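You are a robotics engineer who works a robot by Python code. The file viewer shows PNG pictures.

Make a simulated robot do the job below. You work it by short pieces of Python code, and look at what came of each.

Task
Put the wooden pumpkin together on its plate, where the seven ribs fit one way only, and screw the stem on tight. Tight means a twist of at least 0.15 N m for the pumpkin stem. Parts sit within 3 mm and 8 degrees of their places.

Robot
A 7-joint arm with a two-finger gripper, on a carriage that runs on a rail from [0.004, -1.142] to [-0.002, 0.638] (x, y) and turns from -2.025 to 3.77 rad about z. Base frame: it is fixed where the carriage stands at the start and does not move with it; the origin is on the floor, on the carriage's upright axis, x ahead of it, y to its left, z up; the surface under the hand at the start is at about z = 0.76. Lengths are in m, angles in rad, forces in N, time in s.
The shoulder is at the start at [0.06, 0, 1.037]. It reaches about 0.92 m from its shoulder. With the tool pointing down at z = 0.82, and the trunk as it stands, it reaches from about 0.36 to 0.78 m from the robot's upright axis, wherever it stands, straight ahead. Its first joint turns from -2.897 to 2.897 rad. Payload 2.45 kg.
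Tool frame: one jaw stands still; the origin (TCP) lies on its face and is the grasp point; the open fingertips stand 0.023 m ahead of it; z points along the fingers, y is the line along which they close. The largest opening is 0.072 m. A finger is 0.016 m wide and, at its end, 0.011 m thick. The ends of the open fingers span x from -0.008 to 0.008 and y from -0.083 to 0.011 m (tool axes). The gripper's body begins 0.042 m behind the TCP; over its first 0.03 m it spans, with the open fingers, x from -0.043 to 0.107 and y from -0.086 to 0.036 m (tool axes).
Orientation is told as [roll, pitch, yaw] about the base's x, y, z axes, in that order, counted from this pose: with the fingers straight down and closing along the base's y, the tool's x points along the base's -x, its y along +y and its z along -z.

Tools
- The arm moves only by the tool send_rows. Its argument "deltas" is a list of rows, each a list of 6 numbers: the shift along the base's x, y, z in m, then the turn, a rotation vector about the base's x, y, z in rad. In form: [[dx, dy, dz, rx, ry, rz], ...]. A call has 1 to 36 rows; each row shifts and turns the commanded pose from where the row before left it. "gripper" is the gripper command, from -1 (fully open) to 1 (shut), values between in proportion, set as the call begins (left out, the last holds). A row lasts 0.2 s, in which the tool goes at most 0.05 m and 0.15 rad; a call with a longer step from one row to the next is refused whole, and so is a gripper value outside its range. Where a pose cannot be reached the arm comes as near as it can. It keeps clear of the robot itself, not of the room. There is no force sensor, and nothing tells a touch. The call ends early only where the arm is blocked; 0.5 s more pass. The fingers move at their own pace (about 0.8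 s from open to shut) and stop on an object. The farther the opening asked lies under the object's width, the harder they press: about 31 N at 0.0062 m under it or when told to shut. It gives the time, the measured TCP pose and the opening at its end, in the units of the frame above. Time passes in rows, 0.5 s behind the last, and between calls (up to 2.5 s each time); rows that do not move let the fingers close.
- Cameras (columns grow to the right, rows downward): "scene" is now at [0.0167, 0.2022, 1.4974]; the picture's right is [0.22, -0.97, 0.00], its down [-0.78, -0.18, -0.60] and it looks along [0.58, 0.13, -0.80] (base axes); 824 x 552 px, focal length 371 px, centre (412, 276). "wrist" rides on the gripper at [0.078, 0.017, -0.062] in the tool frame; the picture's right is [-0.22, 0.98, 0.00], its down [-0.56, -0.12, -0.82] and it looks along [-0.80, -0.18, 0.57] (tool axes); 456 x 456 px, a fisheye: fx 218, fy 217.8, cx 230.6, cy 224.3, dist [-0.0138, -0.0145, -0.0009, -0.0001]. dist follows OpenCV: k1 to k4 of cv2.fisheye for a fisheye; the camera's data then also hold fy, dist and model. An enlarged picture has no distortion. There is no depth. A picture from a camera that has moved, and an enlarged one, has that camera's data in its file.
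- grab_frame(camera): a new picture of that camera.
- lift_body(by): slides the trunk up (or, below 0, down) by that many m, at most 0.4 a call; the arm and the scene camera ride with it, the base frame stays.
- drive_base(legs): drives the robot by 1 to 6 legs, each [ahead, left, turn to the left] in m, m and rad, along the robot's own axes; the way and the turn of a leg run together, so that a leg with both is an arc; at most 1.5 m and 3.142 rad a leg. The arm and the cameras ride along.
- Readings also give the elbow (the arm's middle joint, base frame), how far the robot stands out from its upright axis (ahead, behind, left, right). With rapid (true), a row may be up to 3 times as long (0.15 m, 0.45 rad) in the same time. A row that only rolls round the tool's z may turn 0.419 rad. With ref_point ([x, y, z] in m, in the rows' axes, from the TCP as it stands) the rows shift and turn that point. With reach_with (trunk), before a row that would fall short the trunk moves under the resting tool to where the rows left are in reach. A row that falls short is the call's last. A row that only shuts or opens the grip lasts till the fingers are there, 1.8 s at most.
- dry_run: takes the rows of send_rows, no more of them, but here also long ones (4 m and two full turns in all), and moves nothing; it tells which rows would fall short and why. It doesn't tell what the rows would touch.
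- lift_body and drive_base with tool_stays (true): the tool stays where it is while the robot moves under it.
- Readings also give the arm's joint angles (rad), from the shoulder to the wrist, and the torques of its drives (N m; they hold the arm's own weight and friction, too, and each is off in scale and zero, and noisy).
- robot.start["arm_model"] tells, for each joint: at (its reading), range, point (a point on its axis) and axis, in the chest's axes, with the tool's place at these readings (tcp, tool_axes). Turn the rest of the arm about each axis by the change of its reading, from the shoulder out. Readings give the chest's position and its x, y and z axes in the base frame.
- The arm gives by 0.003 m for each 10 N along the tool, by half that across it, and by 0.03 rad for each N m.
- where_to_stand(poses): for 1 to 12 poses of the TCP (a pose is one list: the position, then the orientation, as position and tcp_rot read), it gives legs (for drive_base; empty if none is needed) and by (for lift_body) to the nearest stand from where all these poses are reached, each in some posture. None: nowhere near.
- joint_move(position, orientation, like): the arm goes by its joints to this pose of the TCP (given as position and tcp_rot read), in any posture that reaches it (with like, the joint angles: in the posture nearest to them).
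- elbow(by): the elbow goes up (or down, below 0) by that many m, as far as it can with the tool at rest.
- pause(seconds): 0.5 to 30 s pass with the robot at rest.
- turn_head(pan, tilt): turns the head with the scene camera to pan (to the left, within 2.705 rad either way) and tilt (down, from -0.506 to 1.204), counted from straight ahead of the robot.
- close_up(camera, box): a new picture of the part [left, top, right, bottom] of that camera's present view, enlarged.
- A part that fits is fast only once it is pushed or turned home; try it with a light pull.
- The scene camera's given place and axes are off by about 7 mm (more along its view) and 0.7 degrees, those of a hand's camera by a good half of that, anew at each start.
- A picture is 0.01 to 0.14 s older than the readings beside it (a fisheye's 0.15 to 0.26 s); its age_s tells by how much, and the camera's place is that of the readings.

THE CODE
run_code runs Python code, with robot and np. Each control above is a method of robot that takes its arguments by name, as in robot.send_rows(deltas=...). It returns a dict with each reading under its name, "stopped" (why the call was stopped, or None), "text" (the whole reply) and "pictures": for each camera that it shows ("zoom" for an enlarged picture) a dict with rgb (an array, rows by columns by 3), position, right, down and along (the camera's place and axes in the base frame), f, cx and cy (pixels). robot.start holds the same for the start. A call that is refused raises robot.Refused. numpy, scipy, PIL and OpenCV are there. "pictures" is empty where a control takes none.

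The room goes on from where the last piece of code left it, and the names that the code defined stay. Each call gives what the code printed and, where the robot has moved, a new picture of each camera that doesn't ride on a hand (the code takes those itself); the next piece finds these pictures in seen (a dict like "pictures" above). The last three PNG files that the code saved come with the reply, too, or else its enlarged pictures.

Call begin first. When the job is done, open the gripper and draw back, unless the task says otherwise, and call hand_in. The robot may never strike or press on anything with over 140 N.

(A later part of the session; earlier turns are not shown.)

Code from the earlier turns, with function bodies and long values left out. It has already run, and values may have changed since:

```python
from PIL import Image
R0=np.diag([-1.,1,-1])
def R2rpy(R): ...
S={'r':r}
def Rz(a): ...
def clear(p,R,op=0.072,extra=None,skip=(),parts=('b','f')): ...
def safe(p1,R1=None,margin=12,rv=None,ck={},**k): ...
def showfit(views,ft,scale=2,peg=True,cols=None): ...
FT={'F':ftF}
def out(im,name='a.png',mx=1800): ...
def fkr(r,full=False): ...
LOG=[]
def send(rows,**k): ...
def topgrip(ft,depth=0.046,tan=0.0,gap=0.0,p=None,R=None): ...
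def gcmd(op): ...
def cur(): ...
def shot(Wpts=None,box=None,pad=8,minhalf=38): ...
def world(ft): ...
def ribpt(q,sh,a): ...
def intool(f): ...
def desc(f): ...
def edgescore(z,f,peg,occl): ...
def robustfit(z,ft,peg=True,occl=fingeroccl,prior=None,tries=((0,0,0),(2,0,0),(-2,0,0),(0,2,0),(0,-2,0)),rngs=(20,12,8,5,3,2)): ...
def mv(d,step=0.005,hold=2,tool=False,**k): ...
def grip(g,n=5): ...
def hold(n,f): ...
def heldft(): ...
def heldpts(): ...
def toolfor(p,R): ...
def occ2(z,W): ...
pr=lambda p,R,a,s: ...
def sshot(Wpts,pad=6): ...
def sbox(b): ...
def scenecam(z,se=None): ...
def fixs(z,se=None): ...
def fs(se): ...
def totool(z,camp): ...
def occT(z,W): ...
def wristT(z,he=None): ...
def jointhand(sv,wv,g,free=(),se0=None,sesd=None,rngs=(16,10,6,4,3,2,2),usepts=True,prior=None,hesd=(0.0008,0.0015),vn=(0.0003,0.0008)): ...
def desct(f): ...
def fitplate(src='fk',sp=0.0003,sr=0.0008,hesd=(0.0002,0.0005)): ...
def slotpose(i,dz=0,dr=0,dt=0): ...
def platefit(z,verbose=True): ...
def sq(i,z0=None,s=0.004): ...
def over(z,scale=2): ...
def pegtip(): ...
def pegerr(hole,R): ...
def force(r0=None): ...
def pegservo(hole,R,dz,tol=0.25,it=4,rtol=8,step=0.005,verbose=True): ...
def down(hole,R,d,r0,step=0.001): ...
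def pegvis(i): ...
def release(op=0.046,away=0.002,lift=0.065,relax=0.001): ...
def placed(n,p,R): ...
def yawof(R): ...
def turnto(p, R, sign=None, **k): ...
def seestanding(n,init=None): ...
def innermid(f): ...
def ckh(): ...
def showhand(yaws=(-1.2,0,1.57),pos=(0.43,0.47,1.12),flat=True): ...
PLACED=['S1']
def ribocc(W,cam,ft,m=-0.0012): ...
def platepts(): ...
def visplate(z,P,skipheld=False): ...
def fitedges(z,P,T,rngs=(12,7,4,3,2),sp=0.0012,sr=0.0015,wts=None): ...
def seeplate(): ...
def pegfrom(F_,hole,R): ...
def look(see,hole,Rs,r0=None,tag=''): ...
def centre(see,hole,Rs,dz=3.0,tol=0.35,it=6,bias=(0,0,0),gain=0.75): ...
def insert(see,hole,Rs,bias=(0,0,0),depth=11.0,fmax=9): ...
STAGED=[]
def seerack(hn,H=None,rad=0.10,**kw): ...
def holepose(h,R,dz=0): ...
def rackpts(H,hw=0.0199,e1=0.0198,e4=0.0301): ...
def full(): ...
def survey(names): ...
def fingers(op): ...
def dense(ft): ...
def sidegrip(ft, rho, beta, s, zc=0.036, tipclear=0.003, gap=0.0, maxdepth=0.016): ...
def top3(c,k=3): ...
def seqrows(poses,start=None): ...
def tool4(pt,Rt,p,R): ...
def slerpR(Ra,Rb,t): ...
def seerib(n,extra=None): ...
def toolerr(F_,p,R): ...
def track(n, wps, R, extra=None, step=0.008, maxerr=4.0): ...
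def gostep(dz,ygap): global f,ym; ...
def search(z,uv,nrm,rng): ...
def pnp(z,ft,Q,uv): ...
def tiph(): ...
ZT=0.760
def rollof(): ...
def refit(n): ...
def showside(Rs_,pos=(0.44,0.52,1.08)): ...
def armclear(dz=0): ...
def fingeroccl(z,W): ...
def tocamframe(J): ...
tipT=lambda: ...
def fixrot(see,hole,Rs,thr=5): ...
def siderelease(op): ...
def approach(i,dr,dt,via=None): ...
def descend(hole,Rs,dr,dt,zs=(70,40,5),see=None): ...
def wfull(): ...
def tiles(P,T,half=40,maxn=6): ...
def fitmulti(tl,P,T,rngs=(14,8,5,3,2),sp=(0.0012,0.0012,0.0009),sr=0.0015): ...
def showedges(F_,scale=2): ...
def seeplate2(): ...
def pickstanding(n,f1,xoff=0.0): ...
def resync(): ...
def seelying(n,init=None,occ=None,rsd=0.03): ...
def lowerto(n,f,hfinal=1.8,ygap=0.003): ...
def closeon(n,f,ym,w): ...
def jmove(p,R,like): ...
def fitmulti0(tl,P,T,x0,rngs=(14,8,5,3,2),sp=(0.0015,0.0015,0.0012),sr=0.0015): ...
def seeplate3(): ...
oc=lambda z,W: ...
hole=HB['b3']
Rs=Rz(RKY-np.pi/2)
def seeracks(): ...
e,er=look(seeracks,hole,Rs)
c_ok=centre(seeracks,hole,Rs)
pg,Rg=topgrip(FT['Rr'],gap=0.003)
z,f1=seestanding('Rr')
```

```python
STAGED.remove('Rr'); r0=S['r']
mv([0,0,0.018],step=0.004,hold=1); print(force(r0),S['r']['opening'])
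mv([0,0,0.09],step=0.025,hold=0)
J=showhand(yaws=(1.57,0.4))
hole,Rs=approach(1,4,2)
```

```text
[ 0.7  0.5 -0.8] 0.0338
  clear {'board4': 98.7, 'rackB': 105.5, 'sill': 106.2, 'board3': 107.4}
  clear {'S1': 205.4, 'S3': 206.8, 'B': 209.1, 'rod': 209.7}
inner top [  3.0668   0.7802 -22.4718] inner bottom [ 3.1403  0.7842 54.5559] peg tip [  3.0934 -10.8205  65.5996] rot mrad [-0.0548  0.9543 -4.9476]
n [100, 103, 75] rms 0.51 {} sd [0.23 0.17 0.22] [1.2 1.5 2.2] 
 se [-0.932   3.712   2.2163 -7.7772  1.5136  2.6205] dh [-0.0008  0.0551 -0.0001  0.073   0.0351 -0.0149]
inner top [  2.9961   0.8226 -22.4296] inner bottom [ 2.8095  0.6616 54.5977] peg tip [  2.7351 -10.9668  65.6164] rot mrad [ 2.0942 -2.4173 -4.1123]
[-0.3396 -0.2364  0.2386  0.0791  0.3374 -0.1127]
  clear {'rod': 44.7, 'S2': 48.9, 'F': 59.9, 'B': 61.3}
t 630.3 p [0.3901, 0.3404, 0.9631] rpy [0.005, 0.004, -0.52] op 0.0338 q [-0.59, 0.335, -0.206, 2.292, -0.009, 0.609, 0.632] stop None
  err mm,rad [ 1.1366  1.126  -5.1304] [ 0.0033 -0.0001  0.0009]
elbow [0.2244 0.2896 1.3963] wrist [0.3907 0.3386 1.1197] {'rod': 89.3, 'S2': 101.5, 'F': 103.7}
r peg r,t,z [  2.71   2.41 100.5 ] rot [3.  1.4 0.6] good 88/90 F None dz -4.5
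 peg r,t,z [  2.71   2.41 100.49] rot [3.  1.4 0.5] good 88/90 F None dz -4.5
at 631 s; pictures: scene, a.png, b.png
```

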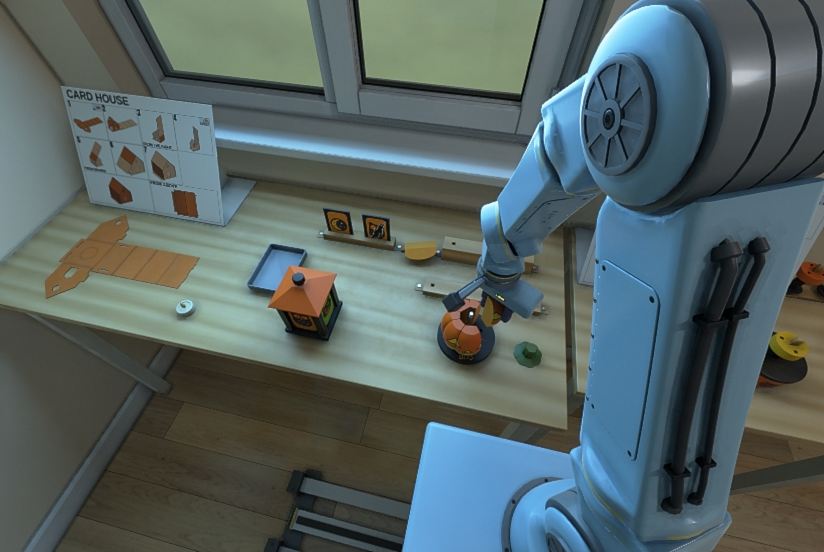

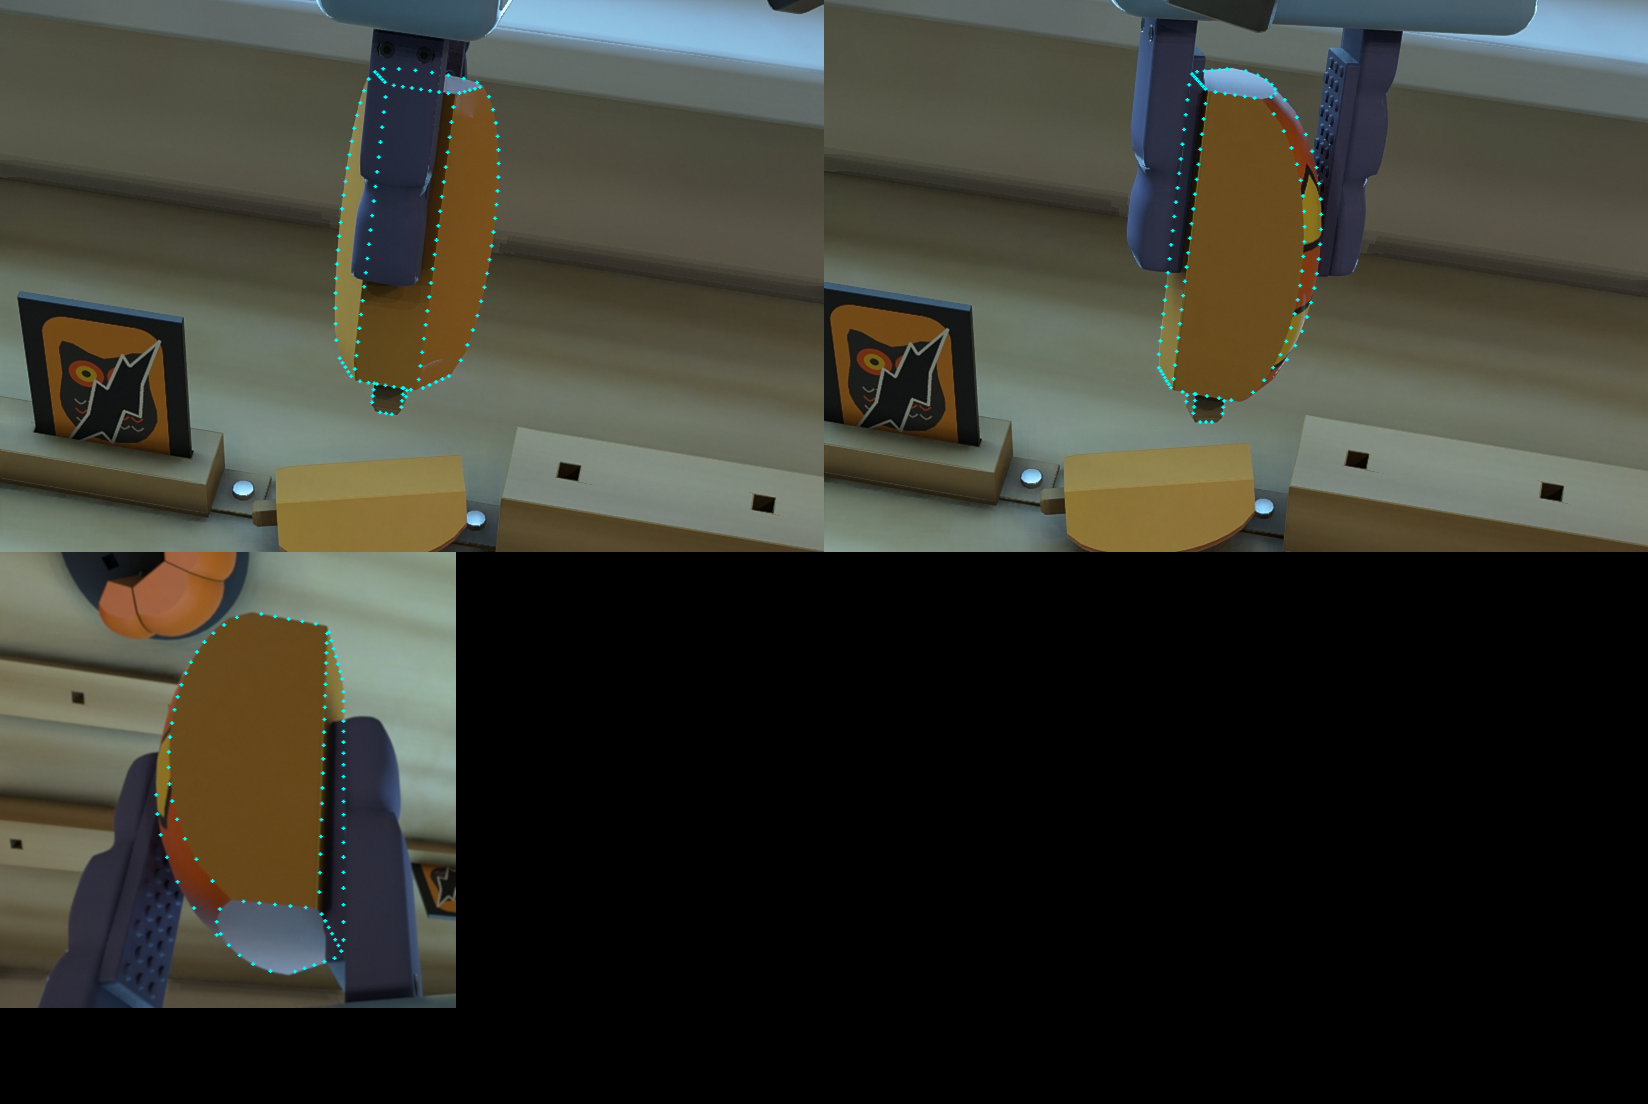

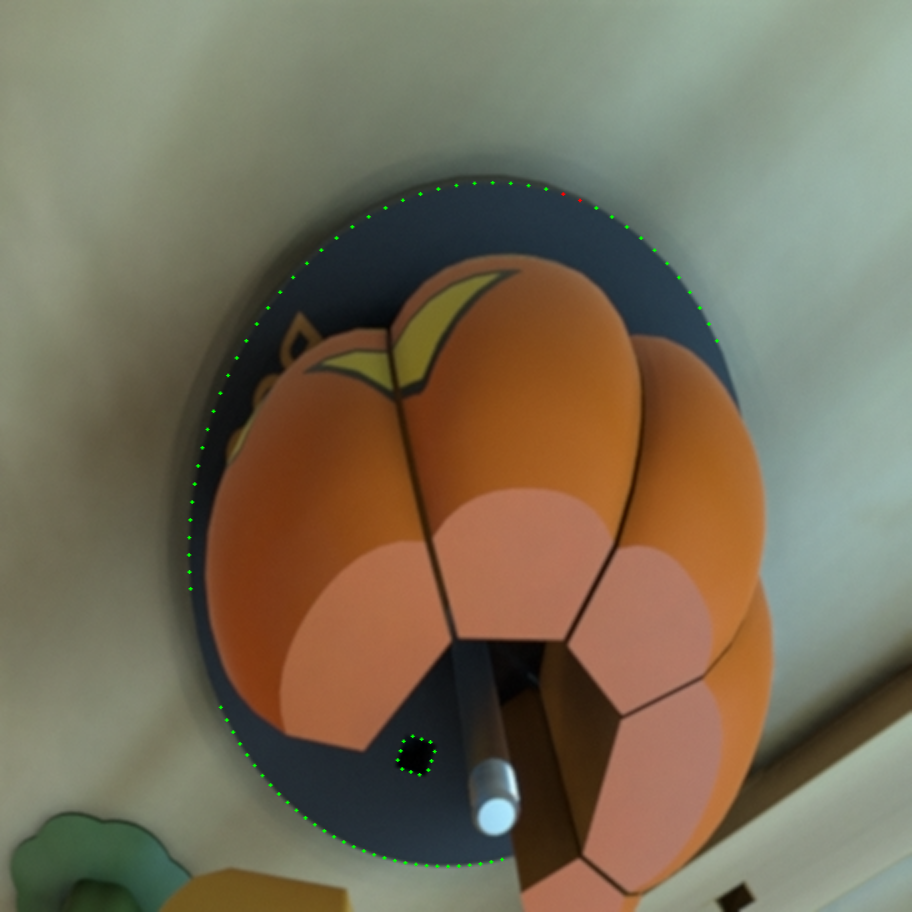

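```python
e,er=look(seeplate3,hole,Rs); print(S['F']['x']*1000,S['F']['sd']*1000)
print(S['r']['position'],cur()[0],S['cmd'][0],S['F']['tool'][0],S['r']['chest position'])
for r,c in LOG[-8:]: print(np.round((np.array(r['position'])-c[0])*1000,1),np.round((fkr(r)[0]-c[0])*1000,1),r['chest position'])
out(showedges(S['F']))
```

```text
peg r,t,z [  2.73   2.47 100.17] rot [3.1 1.8 0.5] good 108/116 F None dz -4.5
[-0.0421  0.2642  4.3521 -0.0552 -0.0841  0.2572] [0.2527 0.2649 0.2351 1.4587 1.4368 1.4616]
[0.3895, 0.3409, 0.9379] [0.3902 0.3397 0.9381] [0.3869 0.339  0.9426] [0.3901 0.3399 0.9425] [0.0002, 0.1934, 1.0358]
[ 2.6  1.8 -1.7] [ 3.1  1.9 -1.9] [-0.0, 0.1933, 1.0358]
[ 2.6  1.8 -1.8] [ 2.3  1.7 -2.4] [-0.0, 0.1933, 1.0358]
[ 2.2  0.9 -1.4] [ 2.8  0.8 -2. ] [-0.0001, 0.1933, 1.0358]
[ 2.7  2.4 -1.3] [ 3.4  1.8 -1.9] [0.0002, 0.1933, 1.0357]
[ 1.4  0.5 -2.4] [ 3.   0.3 -1.8] [-0.0001, 0.1933, 1.0358]
[ 1.6 -0.4 -3. ] [ 3.  -0.6 -2.7] [-0.0, 0.1934, 1.0358]
[ 1.1  1.1 -5.1] [ 2.1  0.2 -4.4] [-0.0, 0.1933, 1.0358]
[ 2.6  1.9 -4.7] [ 3.3  0.6 -4.5] [0.0002, 0.1934, 1.0358]
at 631 s; pictures: a.png
```

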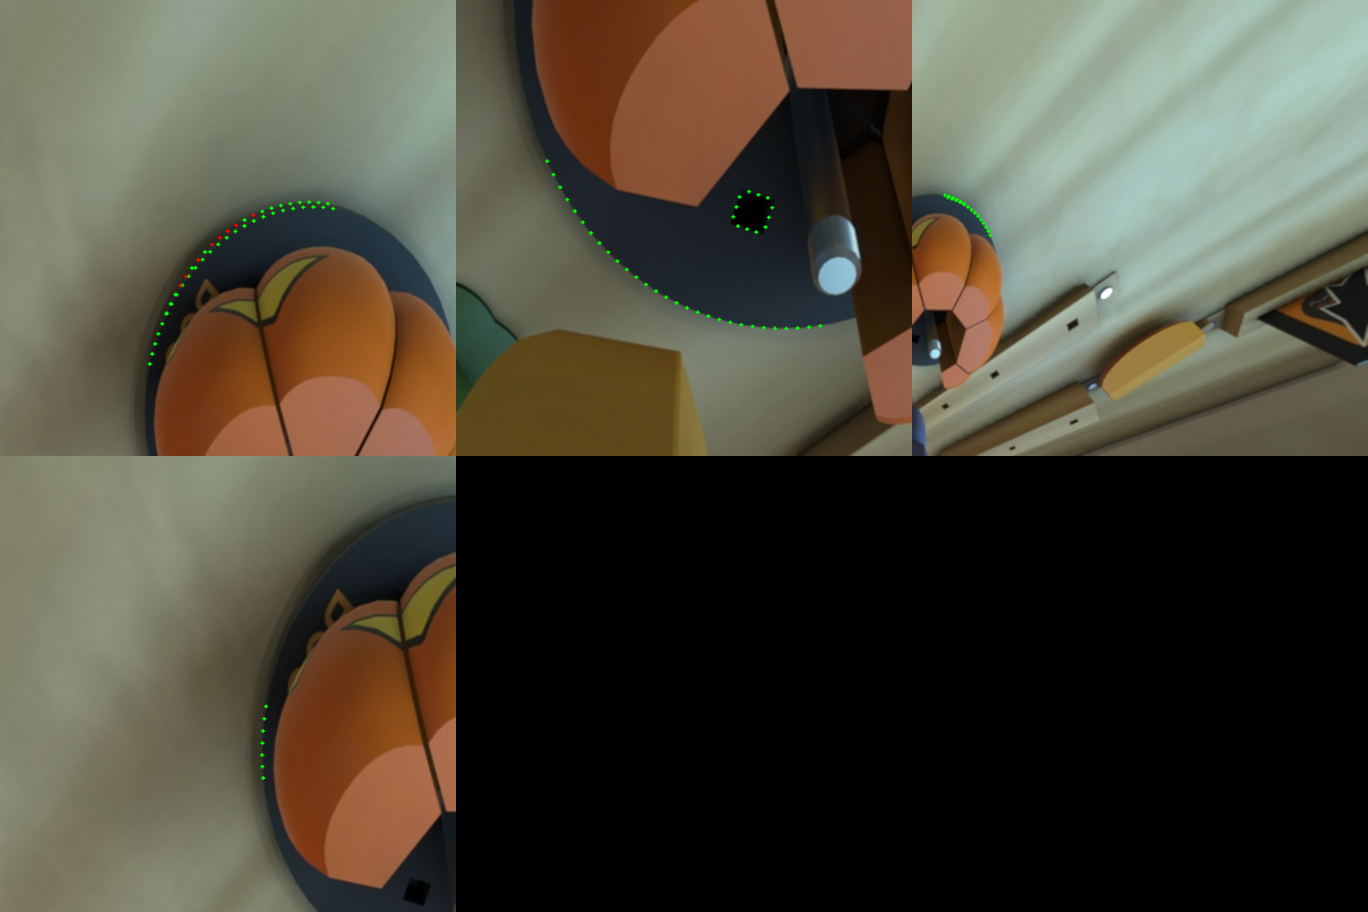

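```python
descend(hole,Rs,4,2,see=seeplate3); print(S['F']['x']*1000,S['F']['sd']*1000)
```

```text
d peg r,t,z [  2.74   2.46 100.18] rot [3.1 1.8 0.5] good 107/116 F None dz -4.5
d peg r,t,z [ 3.53  1.79 96.3 ] rot [3.2 0.3 2.9] good 111/122 F None dz -4.4
d peg r,t,z [ 3.88  1.63 71.25] rot [2.9 1.8 3.7] good 76/89 F None dz -4.9
d peg r,t,z [ 4.07  0.94 40.96] rot [3.5 1.4 1.4] good 70/83 F None dz -2.8
d peg r,t,z [ 4.31  2.46 40.49] rot [ 3.8  0.4 -0.4] good 67/81 F None dz -2.9
d peg r,t,z [4.11 2.91 4.76] rot [3.2 0.9 3.6] good 59/72 F None dz -3.4
[ 0.4873  0.4616  0.8741  0.2938  0.2153 -0.0089] [0.1247 0.1316 0.5011 1.4683 1.4609 1.4995]
at 636 s; pictures: scene, b.png
```

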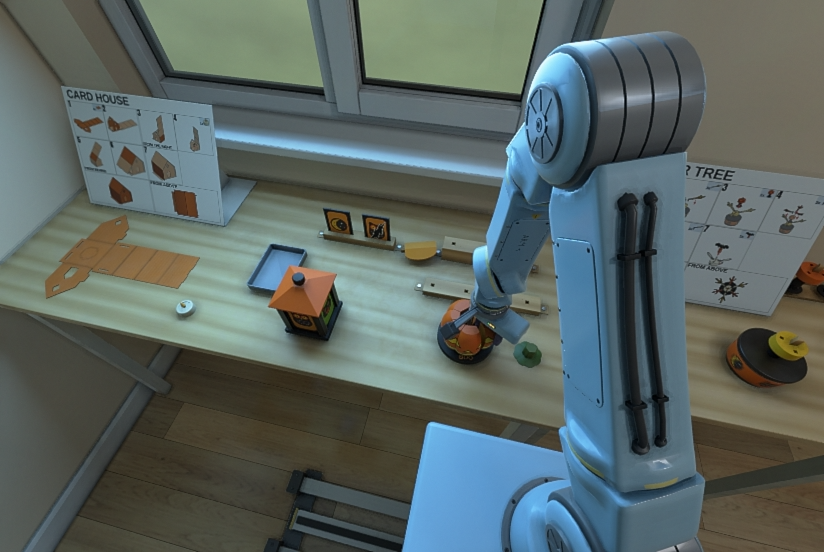

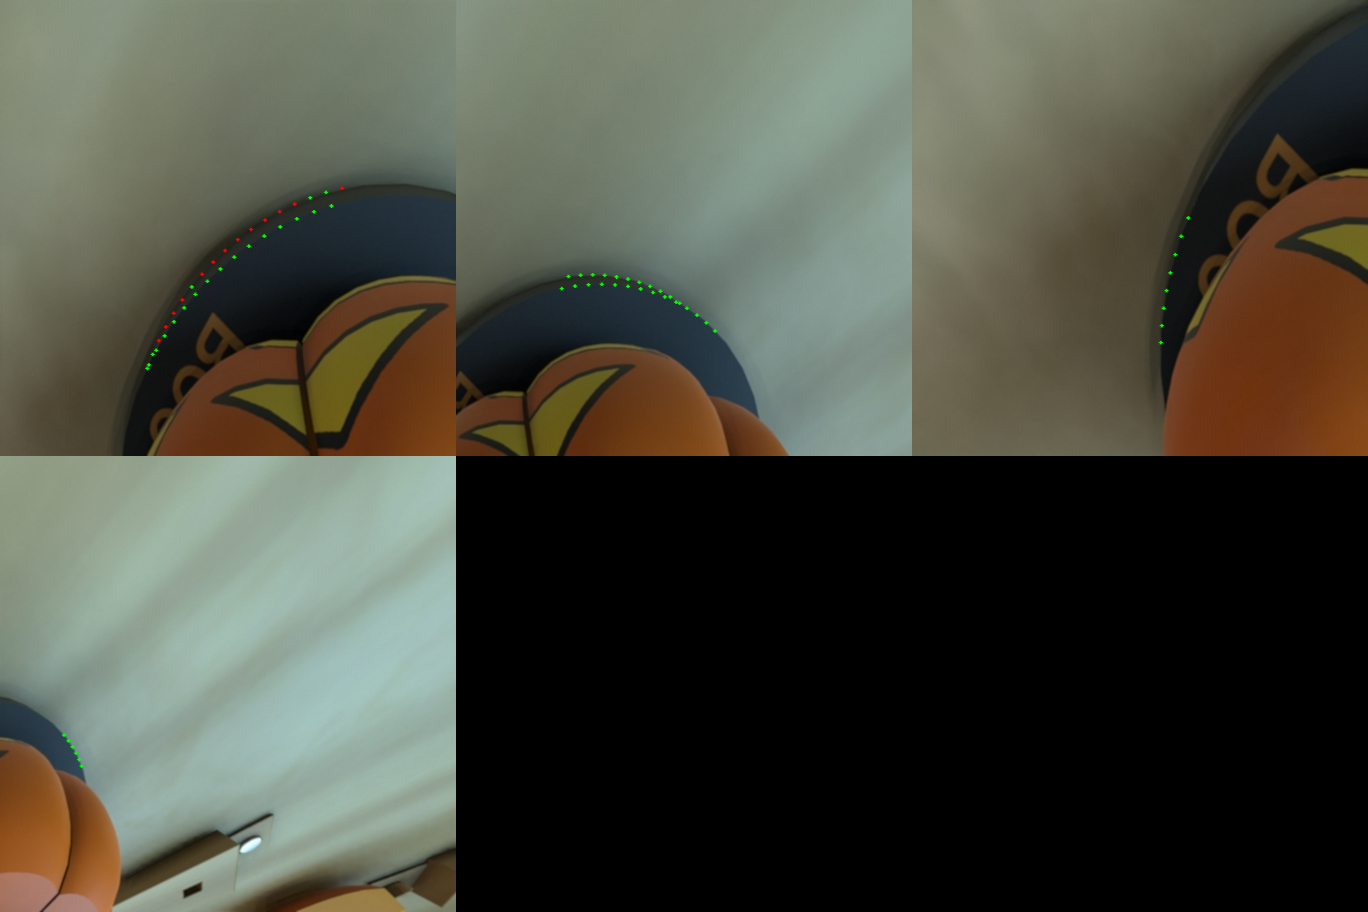

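```python
c_ok=centre(seeplate3,hole,Rs,dz=3.5,it=7); print(c_ok)
if c_ok:
    ok=insert(seeplate3,hole,Rs,fmax=7); print(ok)
z=shot(np.vstack([world(heldft()),world(FT['S2'])])); out(np.array(Image.fromarray(z['rgb']).resize((912,912))))
```

```text
c peg r,t,z [4.1  2.91 4.76] rot [3.2 0.9 3.6] good 59/72 F None dz -3.4
c peg r,t,z [0.57 0.67 3.73] rot [3.7 1.1 2.7] good 55/71 F None dz -3.8
c peg r,t,z [ 0.4  -0.    3.68] rot [4.2 0.3 2.7] good 56/71 F None dz -3.3
c peg r,t,z [0.4  0.03 3.69] rot [4.2 0.3 2.7] good 57/71 F None dz -3.1
c peg r,t,z [-0.26  0.67  3.56] rot [ 3.8 -0.4  3.8] good 57/69 F None dz -3.0
c peg r,t,z [-0.28 -0.37  3.32] rot [4.  1.2 1.8] good 55/71 F None dz -3.3
c peg r,t,z [ 0.05 -0.2   4.14] rot [3.9 0.5 1.6] good 55/70 F None dz -2.3
True
i peg r,t,z [ 0.05 -0.21  4.16] rot [3.9 0.5 1.6] good 55/70 F None dz -2.3
i peg r,t,z [-0.7   0.07  2.84] rot [4.4 1.  2.9] good 56/70 F [0. 0. 0.] dz -2.3
i peg r,t,z [-0.36 -0.63  0.55] rot [3.2 1.6 1.1] good 57/73 F [-0.4 -0.4  0.4] dz -3.2
i peg r,t,z [-0.34 -0.35 -0.79] rot [ 2.7 -3.1  1.6] good 59/74 F [-3.4  0.3 -0.7] dz -2.8
i peg r,t,z [ 0.39  0.05 -4.09] rot [2.8 1.9 3. ] good 60/74 F [ 0.2  0.2 -1.2] dz -3.7
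i peg r,t,z [ 0.47 -0.   -5.97] rot [3.4 2.1 1.3] good 58/72 F [-0.5  0.2  1.4] dz -2.4
i peg r,t,z [-0.07  0.53 -9.54] rot [3.  2.8 2.5] good 58/73 F [1.3 0.6 0.1] dz -3.9
i peg r,t,z [ -0.02   0.5  -10.59] rot [4.4 2.6 0.9] good 59/72 F [ 0.8 -2.8 -1.2] dz -2.7
i peg r,t,z [  0.05   0.58 -10.62] rot [2.2 1.1 2. ] good 58/73 F [ 0.8 -1.  -3.6] dz -1.0
i peg r,t,z [  0.05   0.68 -10.67] rot [0.6 0.6 4.4] good 57/73 F [-1.5 -1.5 -6.3] dz 0.4
i peg r,t,z [  0.12   0.58 -10.62] rot [-1.3  1.9  2.2] good 58/73 F [  0.8  -1.1 -14.5] dz 2.5
seated 4.5
True
at 648 s; pictures: scene, a.png
```

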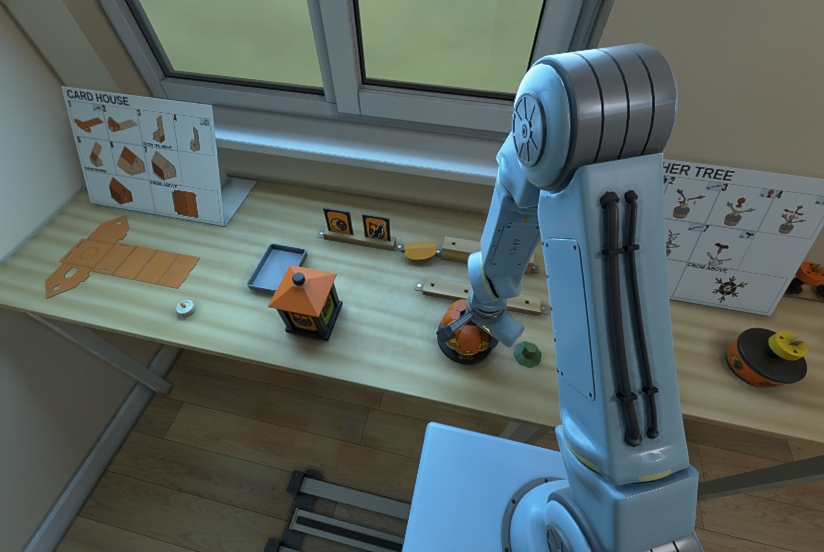

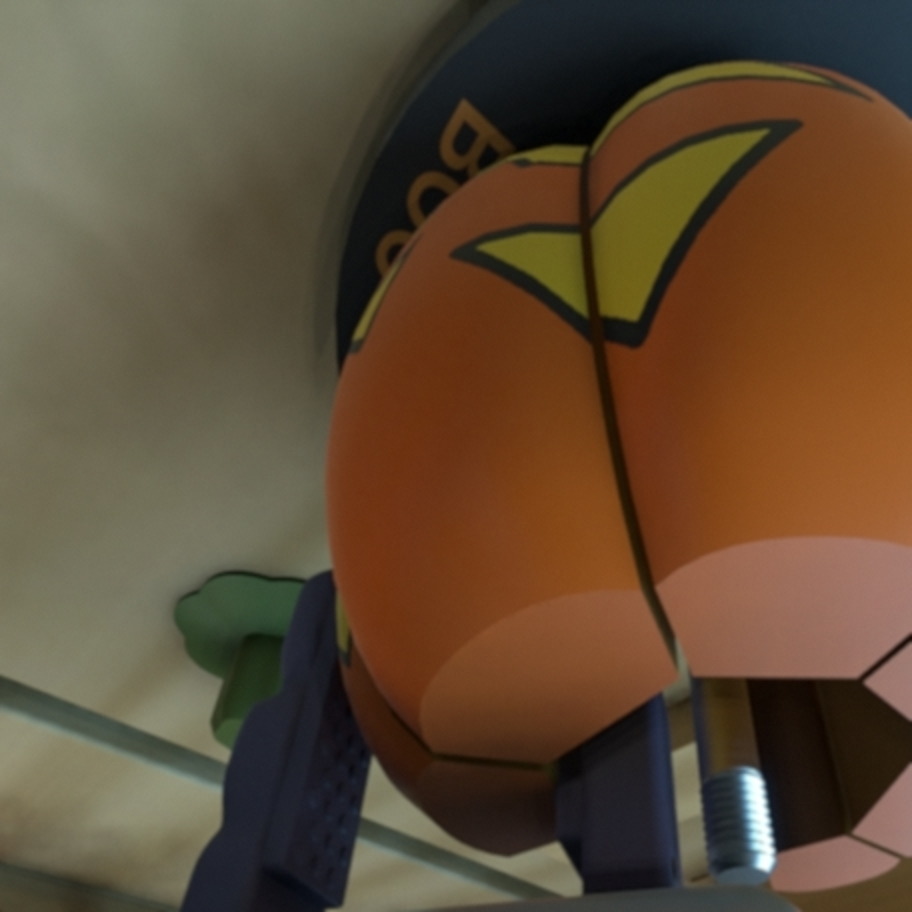

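```python
release(op=0.047,away=0.0018,relax=0.004); placed('Rr',*slotpose(1)); PLACED.append('Rr'); mv([0,0,0.06],step=0.025,hold=2)
W=np.vstack([world(FT[n]) for n in PLACED]); z=shot(W); im0=np.array(Image.fromarray(z['rgb']).resize((900,900)))
ft=FT['L']; res=[]
for rho in range(-40,41,4):
    for beta in (10,15,20,25):
        for s in (-1,1):
            p,R,w,dep=sidegrip(ft,np.radians(rho),np.radians(beta),s)
            if (ft['R'].T@R[:,0])[2]<0: continue
            c=clear(p+R[:,1]*0.003,R,op=min(0.072,w+0.010),skip=('L','table')); ct=clear(p,R,op=w+0.01,parts=('b',))['table']
            res.append((rho,beta,s,round(w*1000,1),round(dep*1000,1),top3(c),round(ct*1000),np.round(R2rpy(R),2)))
for r_ in res:
    if min(r_[5].values())>4 and r_[4]>0: print(r_)
out(im0)
```

```text
opening 0.0468
(4, 10, -1, np.float64(59.5), np.float64(2.0), {'cards': 25.5, 'rackB': 34.0, 'rackF': 36.8}, 66, array([ 0.19, -0.1 ,  1.8 ]))
(4, 15, -1, np.float64(59.5), np.float64(1.3), {'rackB': 24.7, 'cards': 30.9, 'rackF': 36.8}, 64, array([ 0.2 , -0.19,  1.78]))
(4, 20, -1, np.float64(59.5), np.float64(0.7), {'rackB': 15.0, 'rackF': 36.8, 'cards': 37.0}, 59, array([ 0.2 , -0.27,  1.76]))
(8, 10, -1, np.float64(59.0), np.float64(7.5), {'cards': 28.0, 'rackB': 28.9, 'rackF': 36.1}, 66, array([ 0.12, -0.11,  1.81]))
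(8, 15, -1, np.float64(59.0), np.float64(6.9), {'rackB': 19.5, 'cards': 32.5, 'rackF': 36.2}, 63, array([ 0.12, -0.19,  1.8 ]))
(8, 20, -1, np.float64(59.0), np.float64(6.3), {'rackB': 9.7, 'rackF': 36.2, 'cards': 37.7}, 54, array([ 0.13, -0.28,  1.79]))
(12, 10, -1, np.float64(58.3), np.float64(12.9), {'rackB': 23.5, 'cards': 30.4, 'rackF': 36.4}, 66, array([ 0.05, -0.11,  1.82]))
(12, 15, -1, np.float64(58.3), np.float64(12.4), {'rackB': 14.1, 'cards': 34.6, 'rackF': 36.5}, 58, array([ 0.05, -0.19,  1.81]))
(12, 20, -1, np.float64(58.3), np.float64(12.0), {'rackB': 4.2, 'rackF': 36.7, 'cards': 37.5}, 48, array([ 0.06, -0.28,  1.81]))
(16, 10, -1, np.float64(57.3), 16.0, {'rackB': 20.6, 'cards': 30.7, 'rackF': 36.5}, 64, array([-0.02, -0.11,  1.83]))
(16, 15, -1, np.float64(57.3), 16.0, {'rackB': 10.6, 'cards': 35.1, 'rackF': 36.3}, 54, array([-0.02, -0.19,  1.83]))
(20, 10, -1, np.float64(56.0), 16.0, {'rackB': 20.7, 'cards': 31.4, 'rackF': 35.9}, 61, array([-0.09, -0.11,  1.84]))
(20, 15, -1, np.float64(56.0), np.float64(15.7), {'rackB': 11.1, 'rackF': 35.8, 'cards': 35.9}, 52, array([-0.09, -0.19,  1.85]))
(24, 10, -1, np.float64(54.5), np.float64(15.5), {'rackB': 21.5, 'cards': 32.3, 'rackF': 35.5}, 59, array([-0.16, -0.1 ,  1.86]))
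(24, 15, -1, np.float64(54.5), np.float64(15.0), {'rackB': 12.0, 'rackF': 35.4, 'cards': 36.8}, 49, array([-0.16, -0.19,  1.87]))
(28, 10, -1, np.float64(52.6), np.float64(15.0), {'rackB': 22.3, 'cards': 33.2, 'rackF': 35.0}, 56, array([-0.23, -0.1 ,  1.87]))
(28, 15, -1, np.float64(52.6), np.float64(14.5), {'rackB': 12.9, 'rackF': 35.0, 'cards': 37.6}, 47, array([-0.23, -0.19,  1.89]))
(28, 20, -1, np.float64(52.6), np.float64(14.1), {'rackB': 4.6, 'rackF': 35.1, 'cards': 36.8}, 37, array([-0.23, -0.27,  1.91]))
(32, 10, -1, np.float64(50.6), np.float64(14.2), {'rackB': 23.2, 'cards': 34.4, 'rackF': 34.4}, 53, array([-0.3 , -0.1 ,  1.88]))
(32, 15, -1, np.float64(50.6), np.float64(13.6), {'rackB': 13.8, 'rackF': 34.5, 'cards': 38.2}, 44, array([-0.3 , -0.18,  1.91]))
(32, 20, -1, np.float64(50.6), np.float64(13.2), {'rackB': 5.7, 'rackF': 33.9, 'cards': 37.5}, 35, array([-0.31, -0.27,  1.93]))
(36, 10, -1, np.float64(48.4), np.float64(10.6), {'rackB': 24.1, 'rackF': 33.5, 'cards': 36.1}, 50, array([-0.37, -0.1 ,  1.89]))
(36, 15, -1, np.float64(48.4), np.float64(10.0), {'rackB': 14.7, 'rackF': 33.5, 'cards': 39.6}, 42, array([-0.37, -0.18,  1.92]))
(36, 20, -1, np.float64(48.4), np.float64(9.5), {'rackB': 6.6, 'rackF': 30.9, 'cards': 39.2}, 32, array([-0.38, -0.26,  1.96]))
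(40, 10, -1, np.float64(47.8), np.float64(10.1), {'rackB': 25.1, 'rackF': 32.2, 'cards': 37.8}, 47, array([-0.44, -0.09,  1.9 ]))
(40, 15, -1, np.float64(47.8), np.float64(9.6), {'rackB': 15.8, 'rackF': 30.3, 'cards': 39.9}, 39, array([-0.44, -0.17,  1.94]))
(40, 20, -1, np.float64(47.8), np.float64(9.0), {'rackB': 7.9, 'rackF': 27.6, 'cards': 39.6}, 30, array([-0.45, -0.25,  1.98]))
at 653 s; pictures: scene, a.png
```

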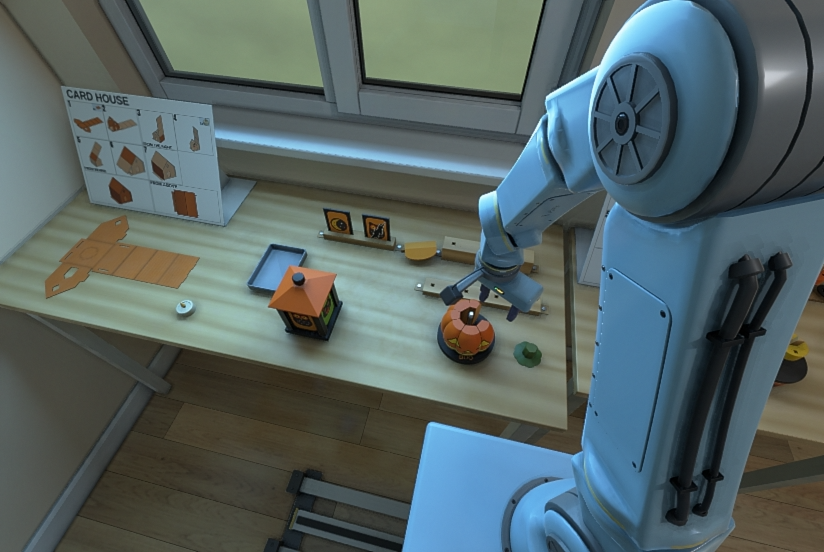

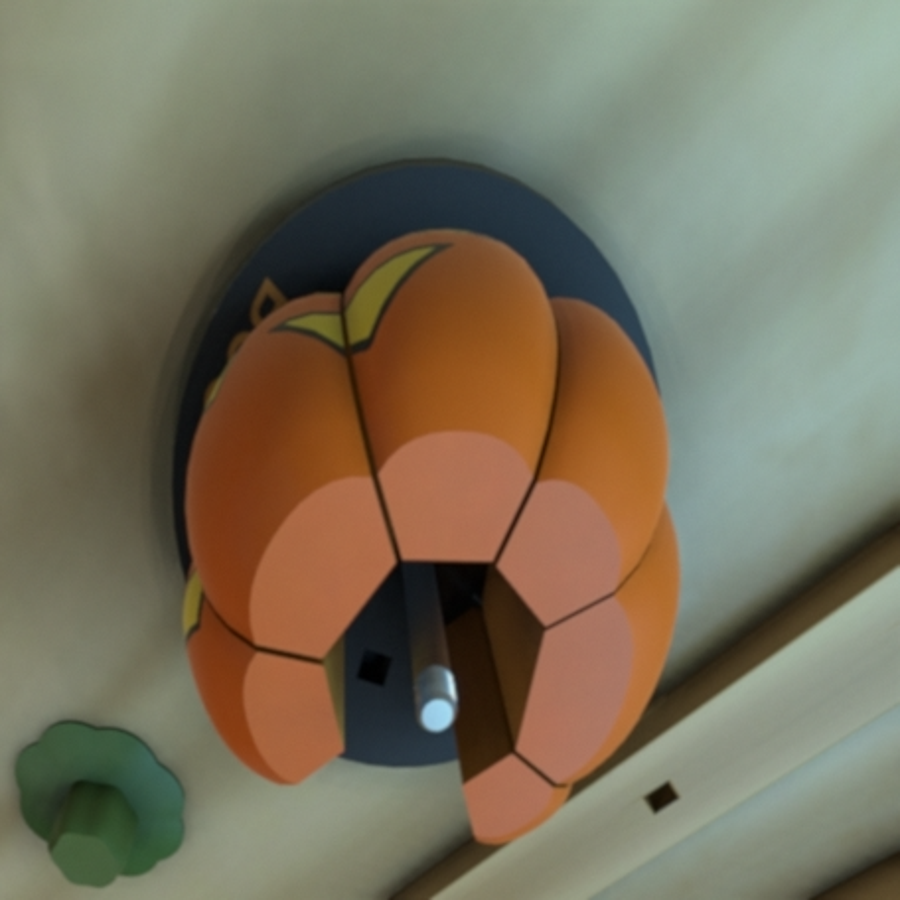

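```python
pL,RL,w,dep=sidegrip(FT['L'],np.radians(11),np.radians(14),-1); print(pL,R2rpy(RL),w,dep,top3(clear(pL+RL[:,1]*0.004,RL,op=0.072,skip=('L','table')),5))
safe([0.50,0.42,1.02],Rz(0.7)@R0,ck=dict(op=0.072),quiet=True,gripper=-1.0)
safe(pL+[0,0,0.13],RL,ck=dict(op=0.072),hold=3); armclear(-0.13)
f,ym=seelying('L',occ='rackB'); out(showfit([S['z']],f))
```

```text
[0.5766 0.501  0.7924] [ 0.0715 -0.1759  1.8114] 0.05853158743738461 0.011133564576296455 {'rackB': 17.4, 'cards': 33.8, 'rackF': 35.3, 'sill': 90.9, 'S3': 108.4}
  clear {'rod': 70.9, 'Rr': 84.2, 'S2': 84.4, 'B': 85.1}
  clear {'cards': 54.9, 'sill': 75.7, 'L': 92.2, 'rackB': 107.3}
t 657.9 p [0.5783, 0.5021, 0.919] rpy [0.075, -0.177, 1.813] op 0.0719 q [-0.23, 0.904, 0.445, 1.393, -0.489, 1.087, -1.475] stop None
  err mm,rad [ 1.7164  1.1374 -3.4421] [0.0003 0.0036 0.0023]
elbow [0.3875 0.2869 1.2597] wrist [0.5998 0.474  1.097 ] {'sill': 89.6, 'cards': 92.5, 'rackB': 109.5}
score (100, 124) rms 0.41
  rib shift [ 0.3  0.5 -0.9] rot [-4. 16.  1.] tool y range [-65.6  -7. ] tip h 128.7
at 658 s; pictures: scene, a.png
```

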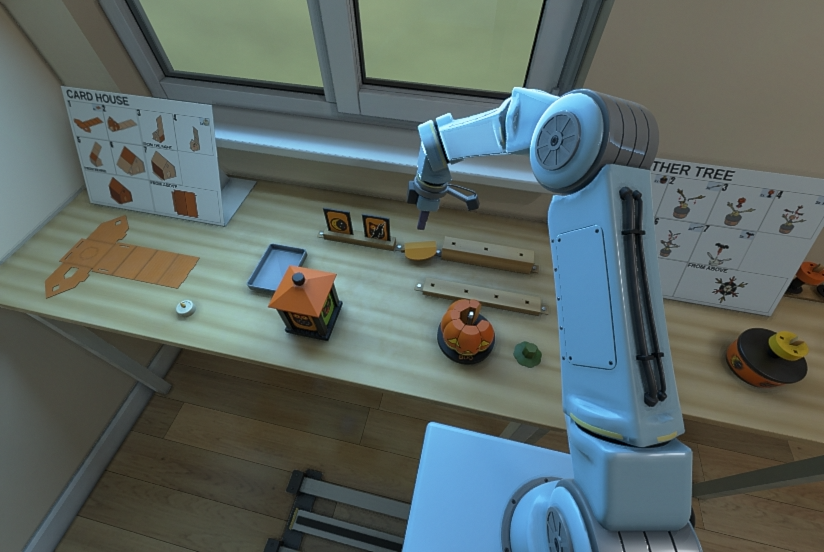

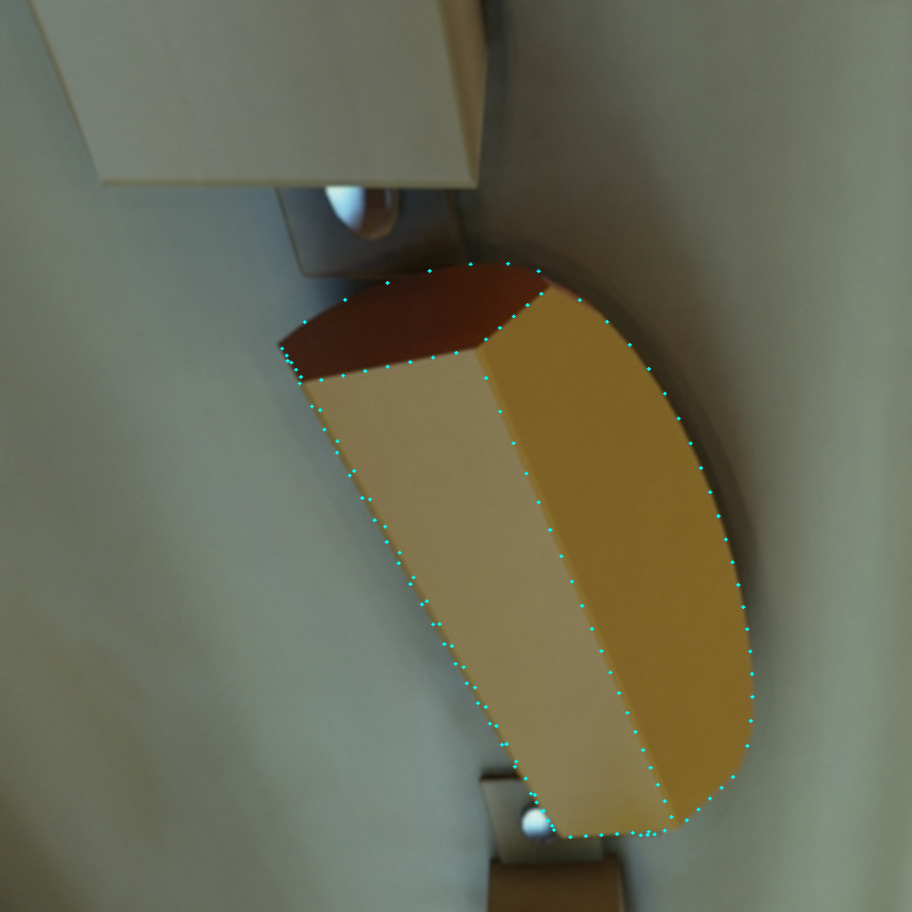

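```python
FT['L'].update(p=f['p'],R=f['R'])
pL,RL,w,dep=sidegrip(FT['L'],np.radians(11),np.radians(14),-1); print(pL,R2rpy(RL),w,dep)
q,Q=cur(); dcmd=S['cmd'][0]-q; print(dcmd)
safe(pL+RL[:,1]*0.005+[0,0,0.052]+dcmd*[1,1,0.5],RL,ck=dict(op=0.072,skip=('L',)),margin=9,step=0.02,hold=3); armclear(-0.055)
f,ym=seelying('L',f,occ='rackB')
pt,Rt_=intool(f); D=dense(f)@Rt_.T+pt; sh_=cur()[1].T@np.array([0,0,-(tiph()-3)/1000]); D=D-sh_
print('contacts at the bottom',D[D[:,1].argmax()]*1000,D[D[:,1].argmin()]*1000)
out(showfit([S['z']],f))
```

```text
[0.577  0.501  0.7924] [ 0.0704 -0.1923  1.8113] 0.05853158743738461 0.010197017439403284
[-0.0026 -0.0006  0.0037]
  clear {'cards': 37.9, 'rackF': 56.5, 'rackB': 56.7, 'table': 57.3}
t 659.4 p [0.5713, 0.4988, 0.8435] rpy [0.075, -0.193, 1.813] op 0.0719 q [-0.227, 1.009, 0.435, 1.447, -0.468, 0.902, -1.419] stop None
  err mm,rad [ 1.7046 -0.357  -3.1204] [-0.0004  0.0046  0.0026]
elbow [0.4089 0.2904 1.2228] wrist [0.5928 0.4694 1.0211] {'cards': 95.0, 'sill': 96.1, 'rackB': 108.4}
score (84, 99) rms 0.43
  rib shift [ 0.1  0.5 -0.1] rot [ 1. -9. 14.] tool y range [-68.3  -9.6] tip h 53.3
contacts at the bottom [-2.2957 -5.9298 14.135 ] [ -1.3528 -64.6452  24.6101]
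at 659 s; pictures: scene, a.png
```

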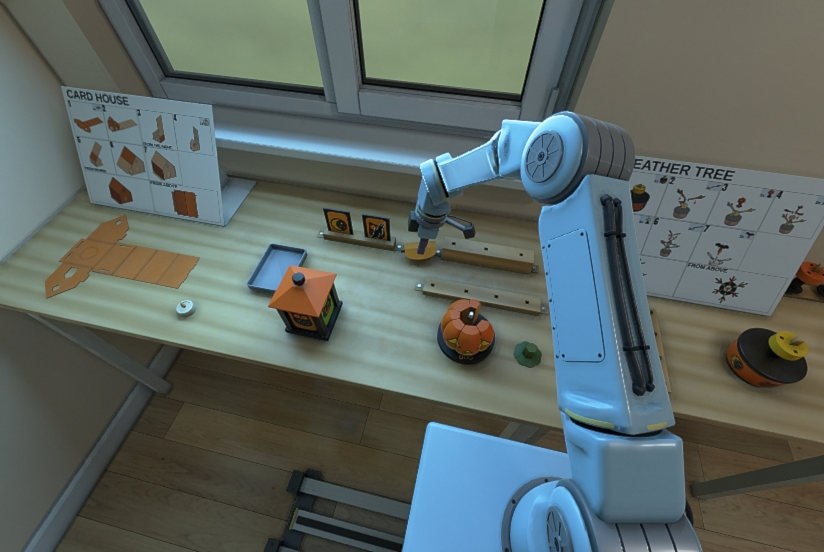

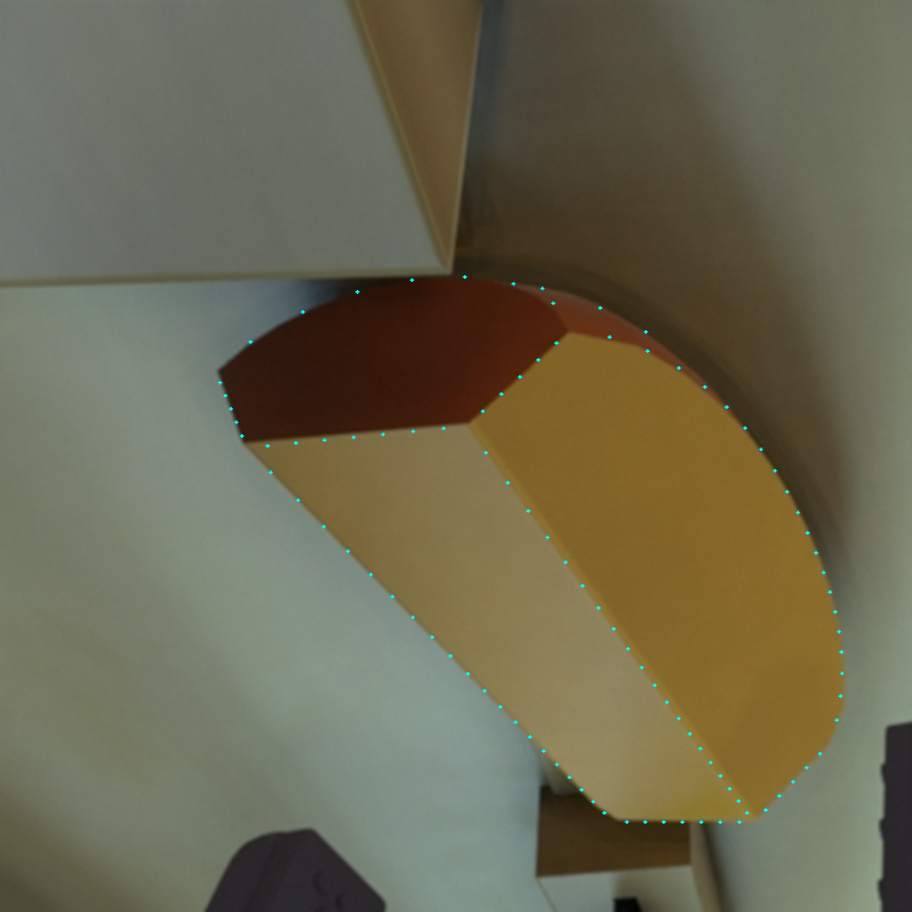

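```python
FT['L'].update(p=f['p'],R=f['R']); D0=dense(f)@f['R'].T+f['p']; print('lowest point',(D0[:,2].min()-ZT)*1000)
for rho in (11,13,15,17,20,24,28,32,36):
    p,R,w,dep=sidegrip(FT['L'],np.radians(rho),np.radians(14),-1,maxdepth=0.04,tipclear=0.0018)
    D=(D0-p)@R; a_,b_=D[D[:,1].argmax()],D[D[:,1].argmin()]
    print(rho,np.round(R2rpy(R),3),round(w*1000,1),round(dep*1000,1),np.round(a_*1000,1),np.round(b_*1000,1),'corner h',round((D0[D[:,1].argmin(),2]-ZT)*1000,1),top3(clear(p,R,op=w+0.01,skip=('L','table')),1))
```

```text
lowest point -3.3686837648780887
11 [ 0.056 -0.184  1.816] 58.5 12.0 [-2.3  0.  11.6] [  0.4 -58.5  22.6] corner h 4.6 {'rackB': 14.0}
13 [ 0.021 -0.184  1.825] 58.1 14.8 [-2.3 -0.   8.8] [  0.9 -58.1  21.8] corner h 4.6 {'rackB': 11.4}
15 [-0.015 -0.184  1.833] 57.6 16.2 [-2.3 -0.   7.4] [  1.4 -57.6  22.4] corner h 4.6 {'rackB': 9.9}
17 [-0.05  -0.184  1.842] 57.0 15.9 [-2.3  0.   7.8] [  1.9 -57.   24.7] corner h 4.6 {'rackB': 10.3}
20 [-0.103 -0.183  1.855] 56.0 15.3 [-2.3  0.   8.3] [  2.6 -56.   28.1] corner h 4.6 {'rackB': 10.7}
24 [-0.174 -0.18   1.872] 54.5 14.7 [-2.3 -0.   8.9] [  3.5 -54.5  32.4] corner h 4.6 {'rackB': 11.4}
28 [-0.245 -0.177  1.888] 52.6 14.2 [-2.3 -0.   9.4] [  4.4 -52.6  36.6] corner h 4.6 {'rackB': 12.2}
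32 [-0.315 -0.172  1.905] 50.6 13.4 [-2.4  0.   9.9] [  5.2 -50.6  40.6] corner h 4.6 {'rackB': 13.1}
36 [-0.386 -0.166  1.921] 48.4 9.7 [-2.3  0.  13.9] [  5.3 -48.4  44.5] corner h 4.6 {'rackB': 14.0}
at 659 s; pictures: none, as the robot has not moved
```

```python
pL,RL,w,dep=sidegrip(FT['L'],np.radians(13.2),np.radians(14),-1,maxdepth=0.04,tipclear=0.0018)
q,Q=cur(); dcmd=S['cmd'][0]-q; dR=S['cmd'][1]@Q.T
safe(pL+RL[:,1]*0.005+[0,0,0.03]+dcmd,dR@RL,ck=dict(op=0.072,skip=('L',)),margin=9,step=0.015,hold=1)
mv([0,0,-(tiph()-8)/1000],step=0.008,hold=3)
f,ym=seelying('L',f,occ='rackB'); print(R2rpy(cur()[1]))
mv([0,ym+0.003,0],tool=True,hold=0); mv([0,0,-0.002],step=0.002,hold=1); r0=S['r']
for k in range(9):
    mv([0,0,-(0.002 if tiph()>3 else 0.0012)],step=0.0012,hold=1); F=force(r0); print('  tip',tiph(),F)
    if F[2]<-3.0 or tiph()<-4: break
mv([0,0,0],hold=1); f,ym=seelying('L',f,occ='rackB')
pt,Rt_=intool(f); D=dense(f)@Rt_.T+pt; print('contacts',D[D[:,1].argmax()]*1000,D[D[:,1].argmin()]*1000,force(r0))
out(showfit([S['z']],f))
```

```text
clear {'table': 35.9, 'cards': 36.6, 'rackF': 39.1, 'rackB': 44.9}
t 660.5 p [0.5723, 0.5005, 0.8183] rpy [0.013, -0.185, 1.823] op 0.0719 q [-0.244, 1.033, 0.408, 1.484, -0.468, 0.764, -1.354] stop None
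  err mm,rad [ 2.9143  0.2577 -2.2636] [ 0.0018 -0.0005  0.0017]
score (65, 88) rms 0.49
  rib shift [ 0.   0.1 -0.6] rot [ 5.  1. -7.] tool y range [-63.   -5.1] tip h 8.1
[ 0.0132 -0.1857  1.8248]
  tip 3.8 [ 0.  -0.4  0.6]
  tip 2.3 [-0.1 -0.1 -0.3]
  tip 1.2 [ 0.8  0.1 -0. ]
  tip 0.7 [ 0.6  0.2 -1. ]
  tip 0.2 [ 0.3 -0.6 -2.8]
  tip 0.1 [-0.2 -0.5 -4.2]
score (63, 82) rms 0.45
  rib shift [ 0.3  1.2 -0.8] rot [ 4.  3. -9.] tool y range [-59.9  -2.2] tip h 0.3
contacts [-3.0284 -2.2038  6.5745] [  0.7269 -59.9259  21.047 ] [ 0.7 -0.1 -4.1]
at 667 s; pictures: scene, a.png
```

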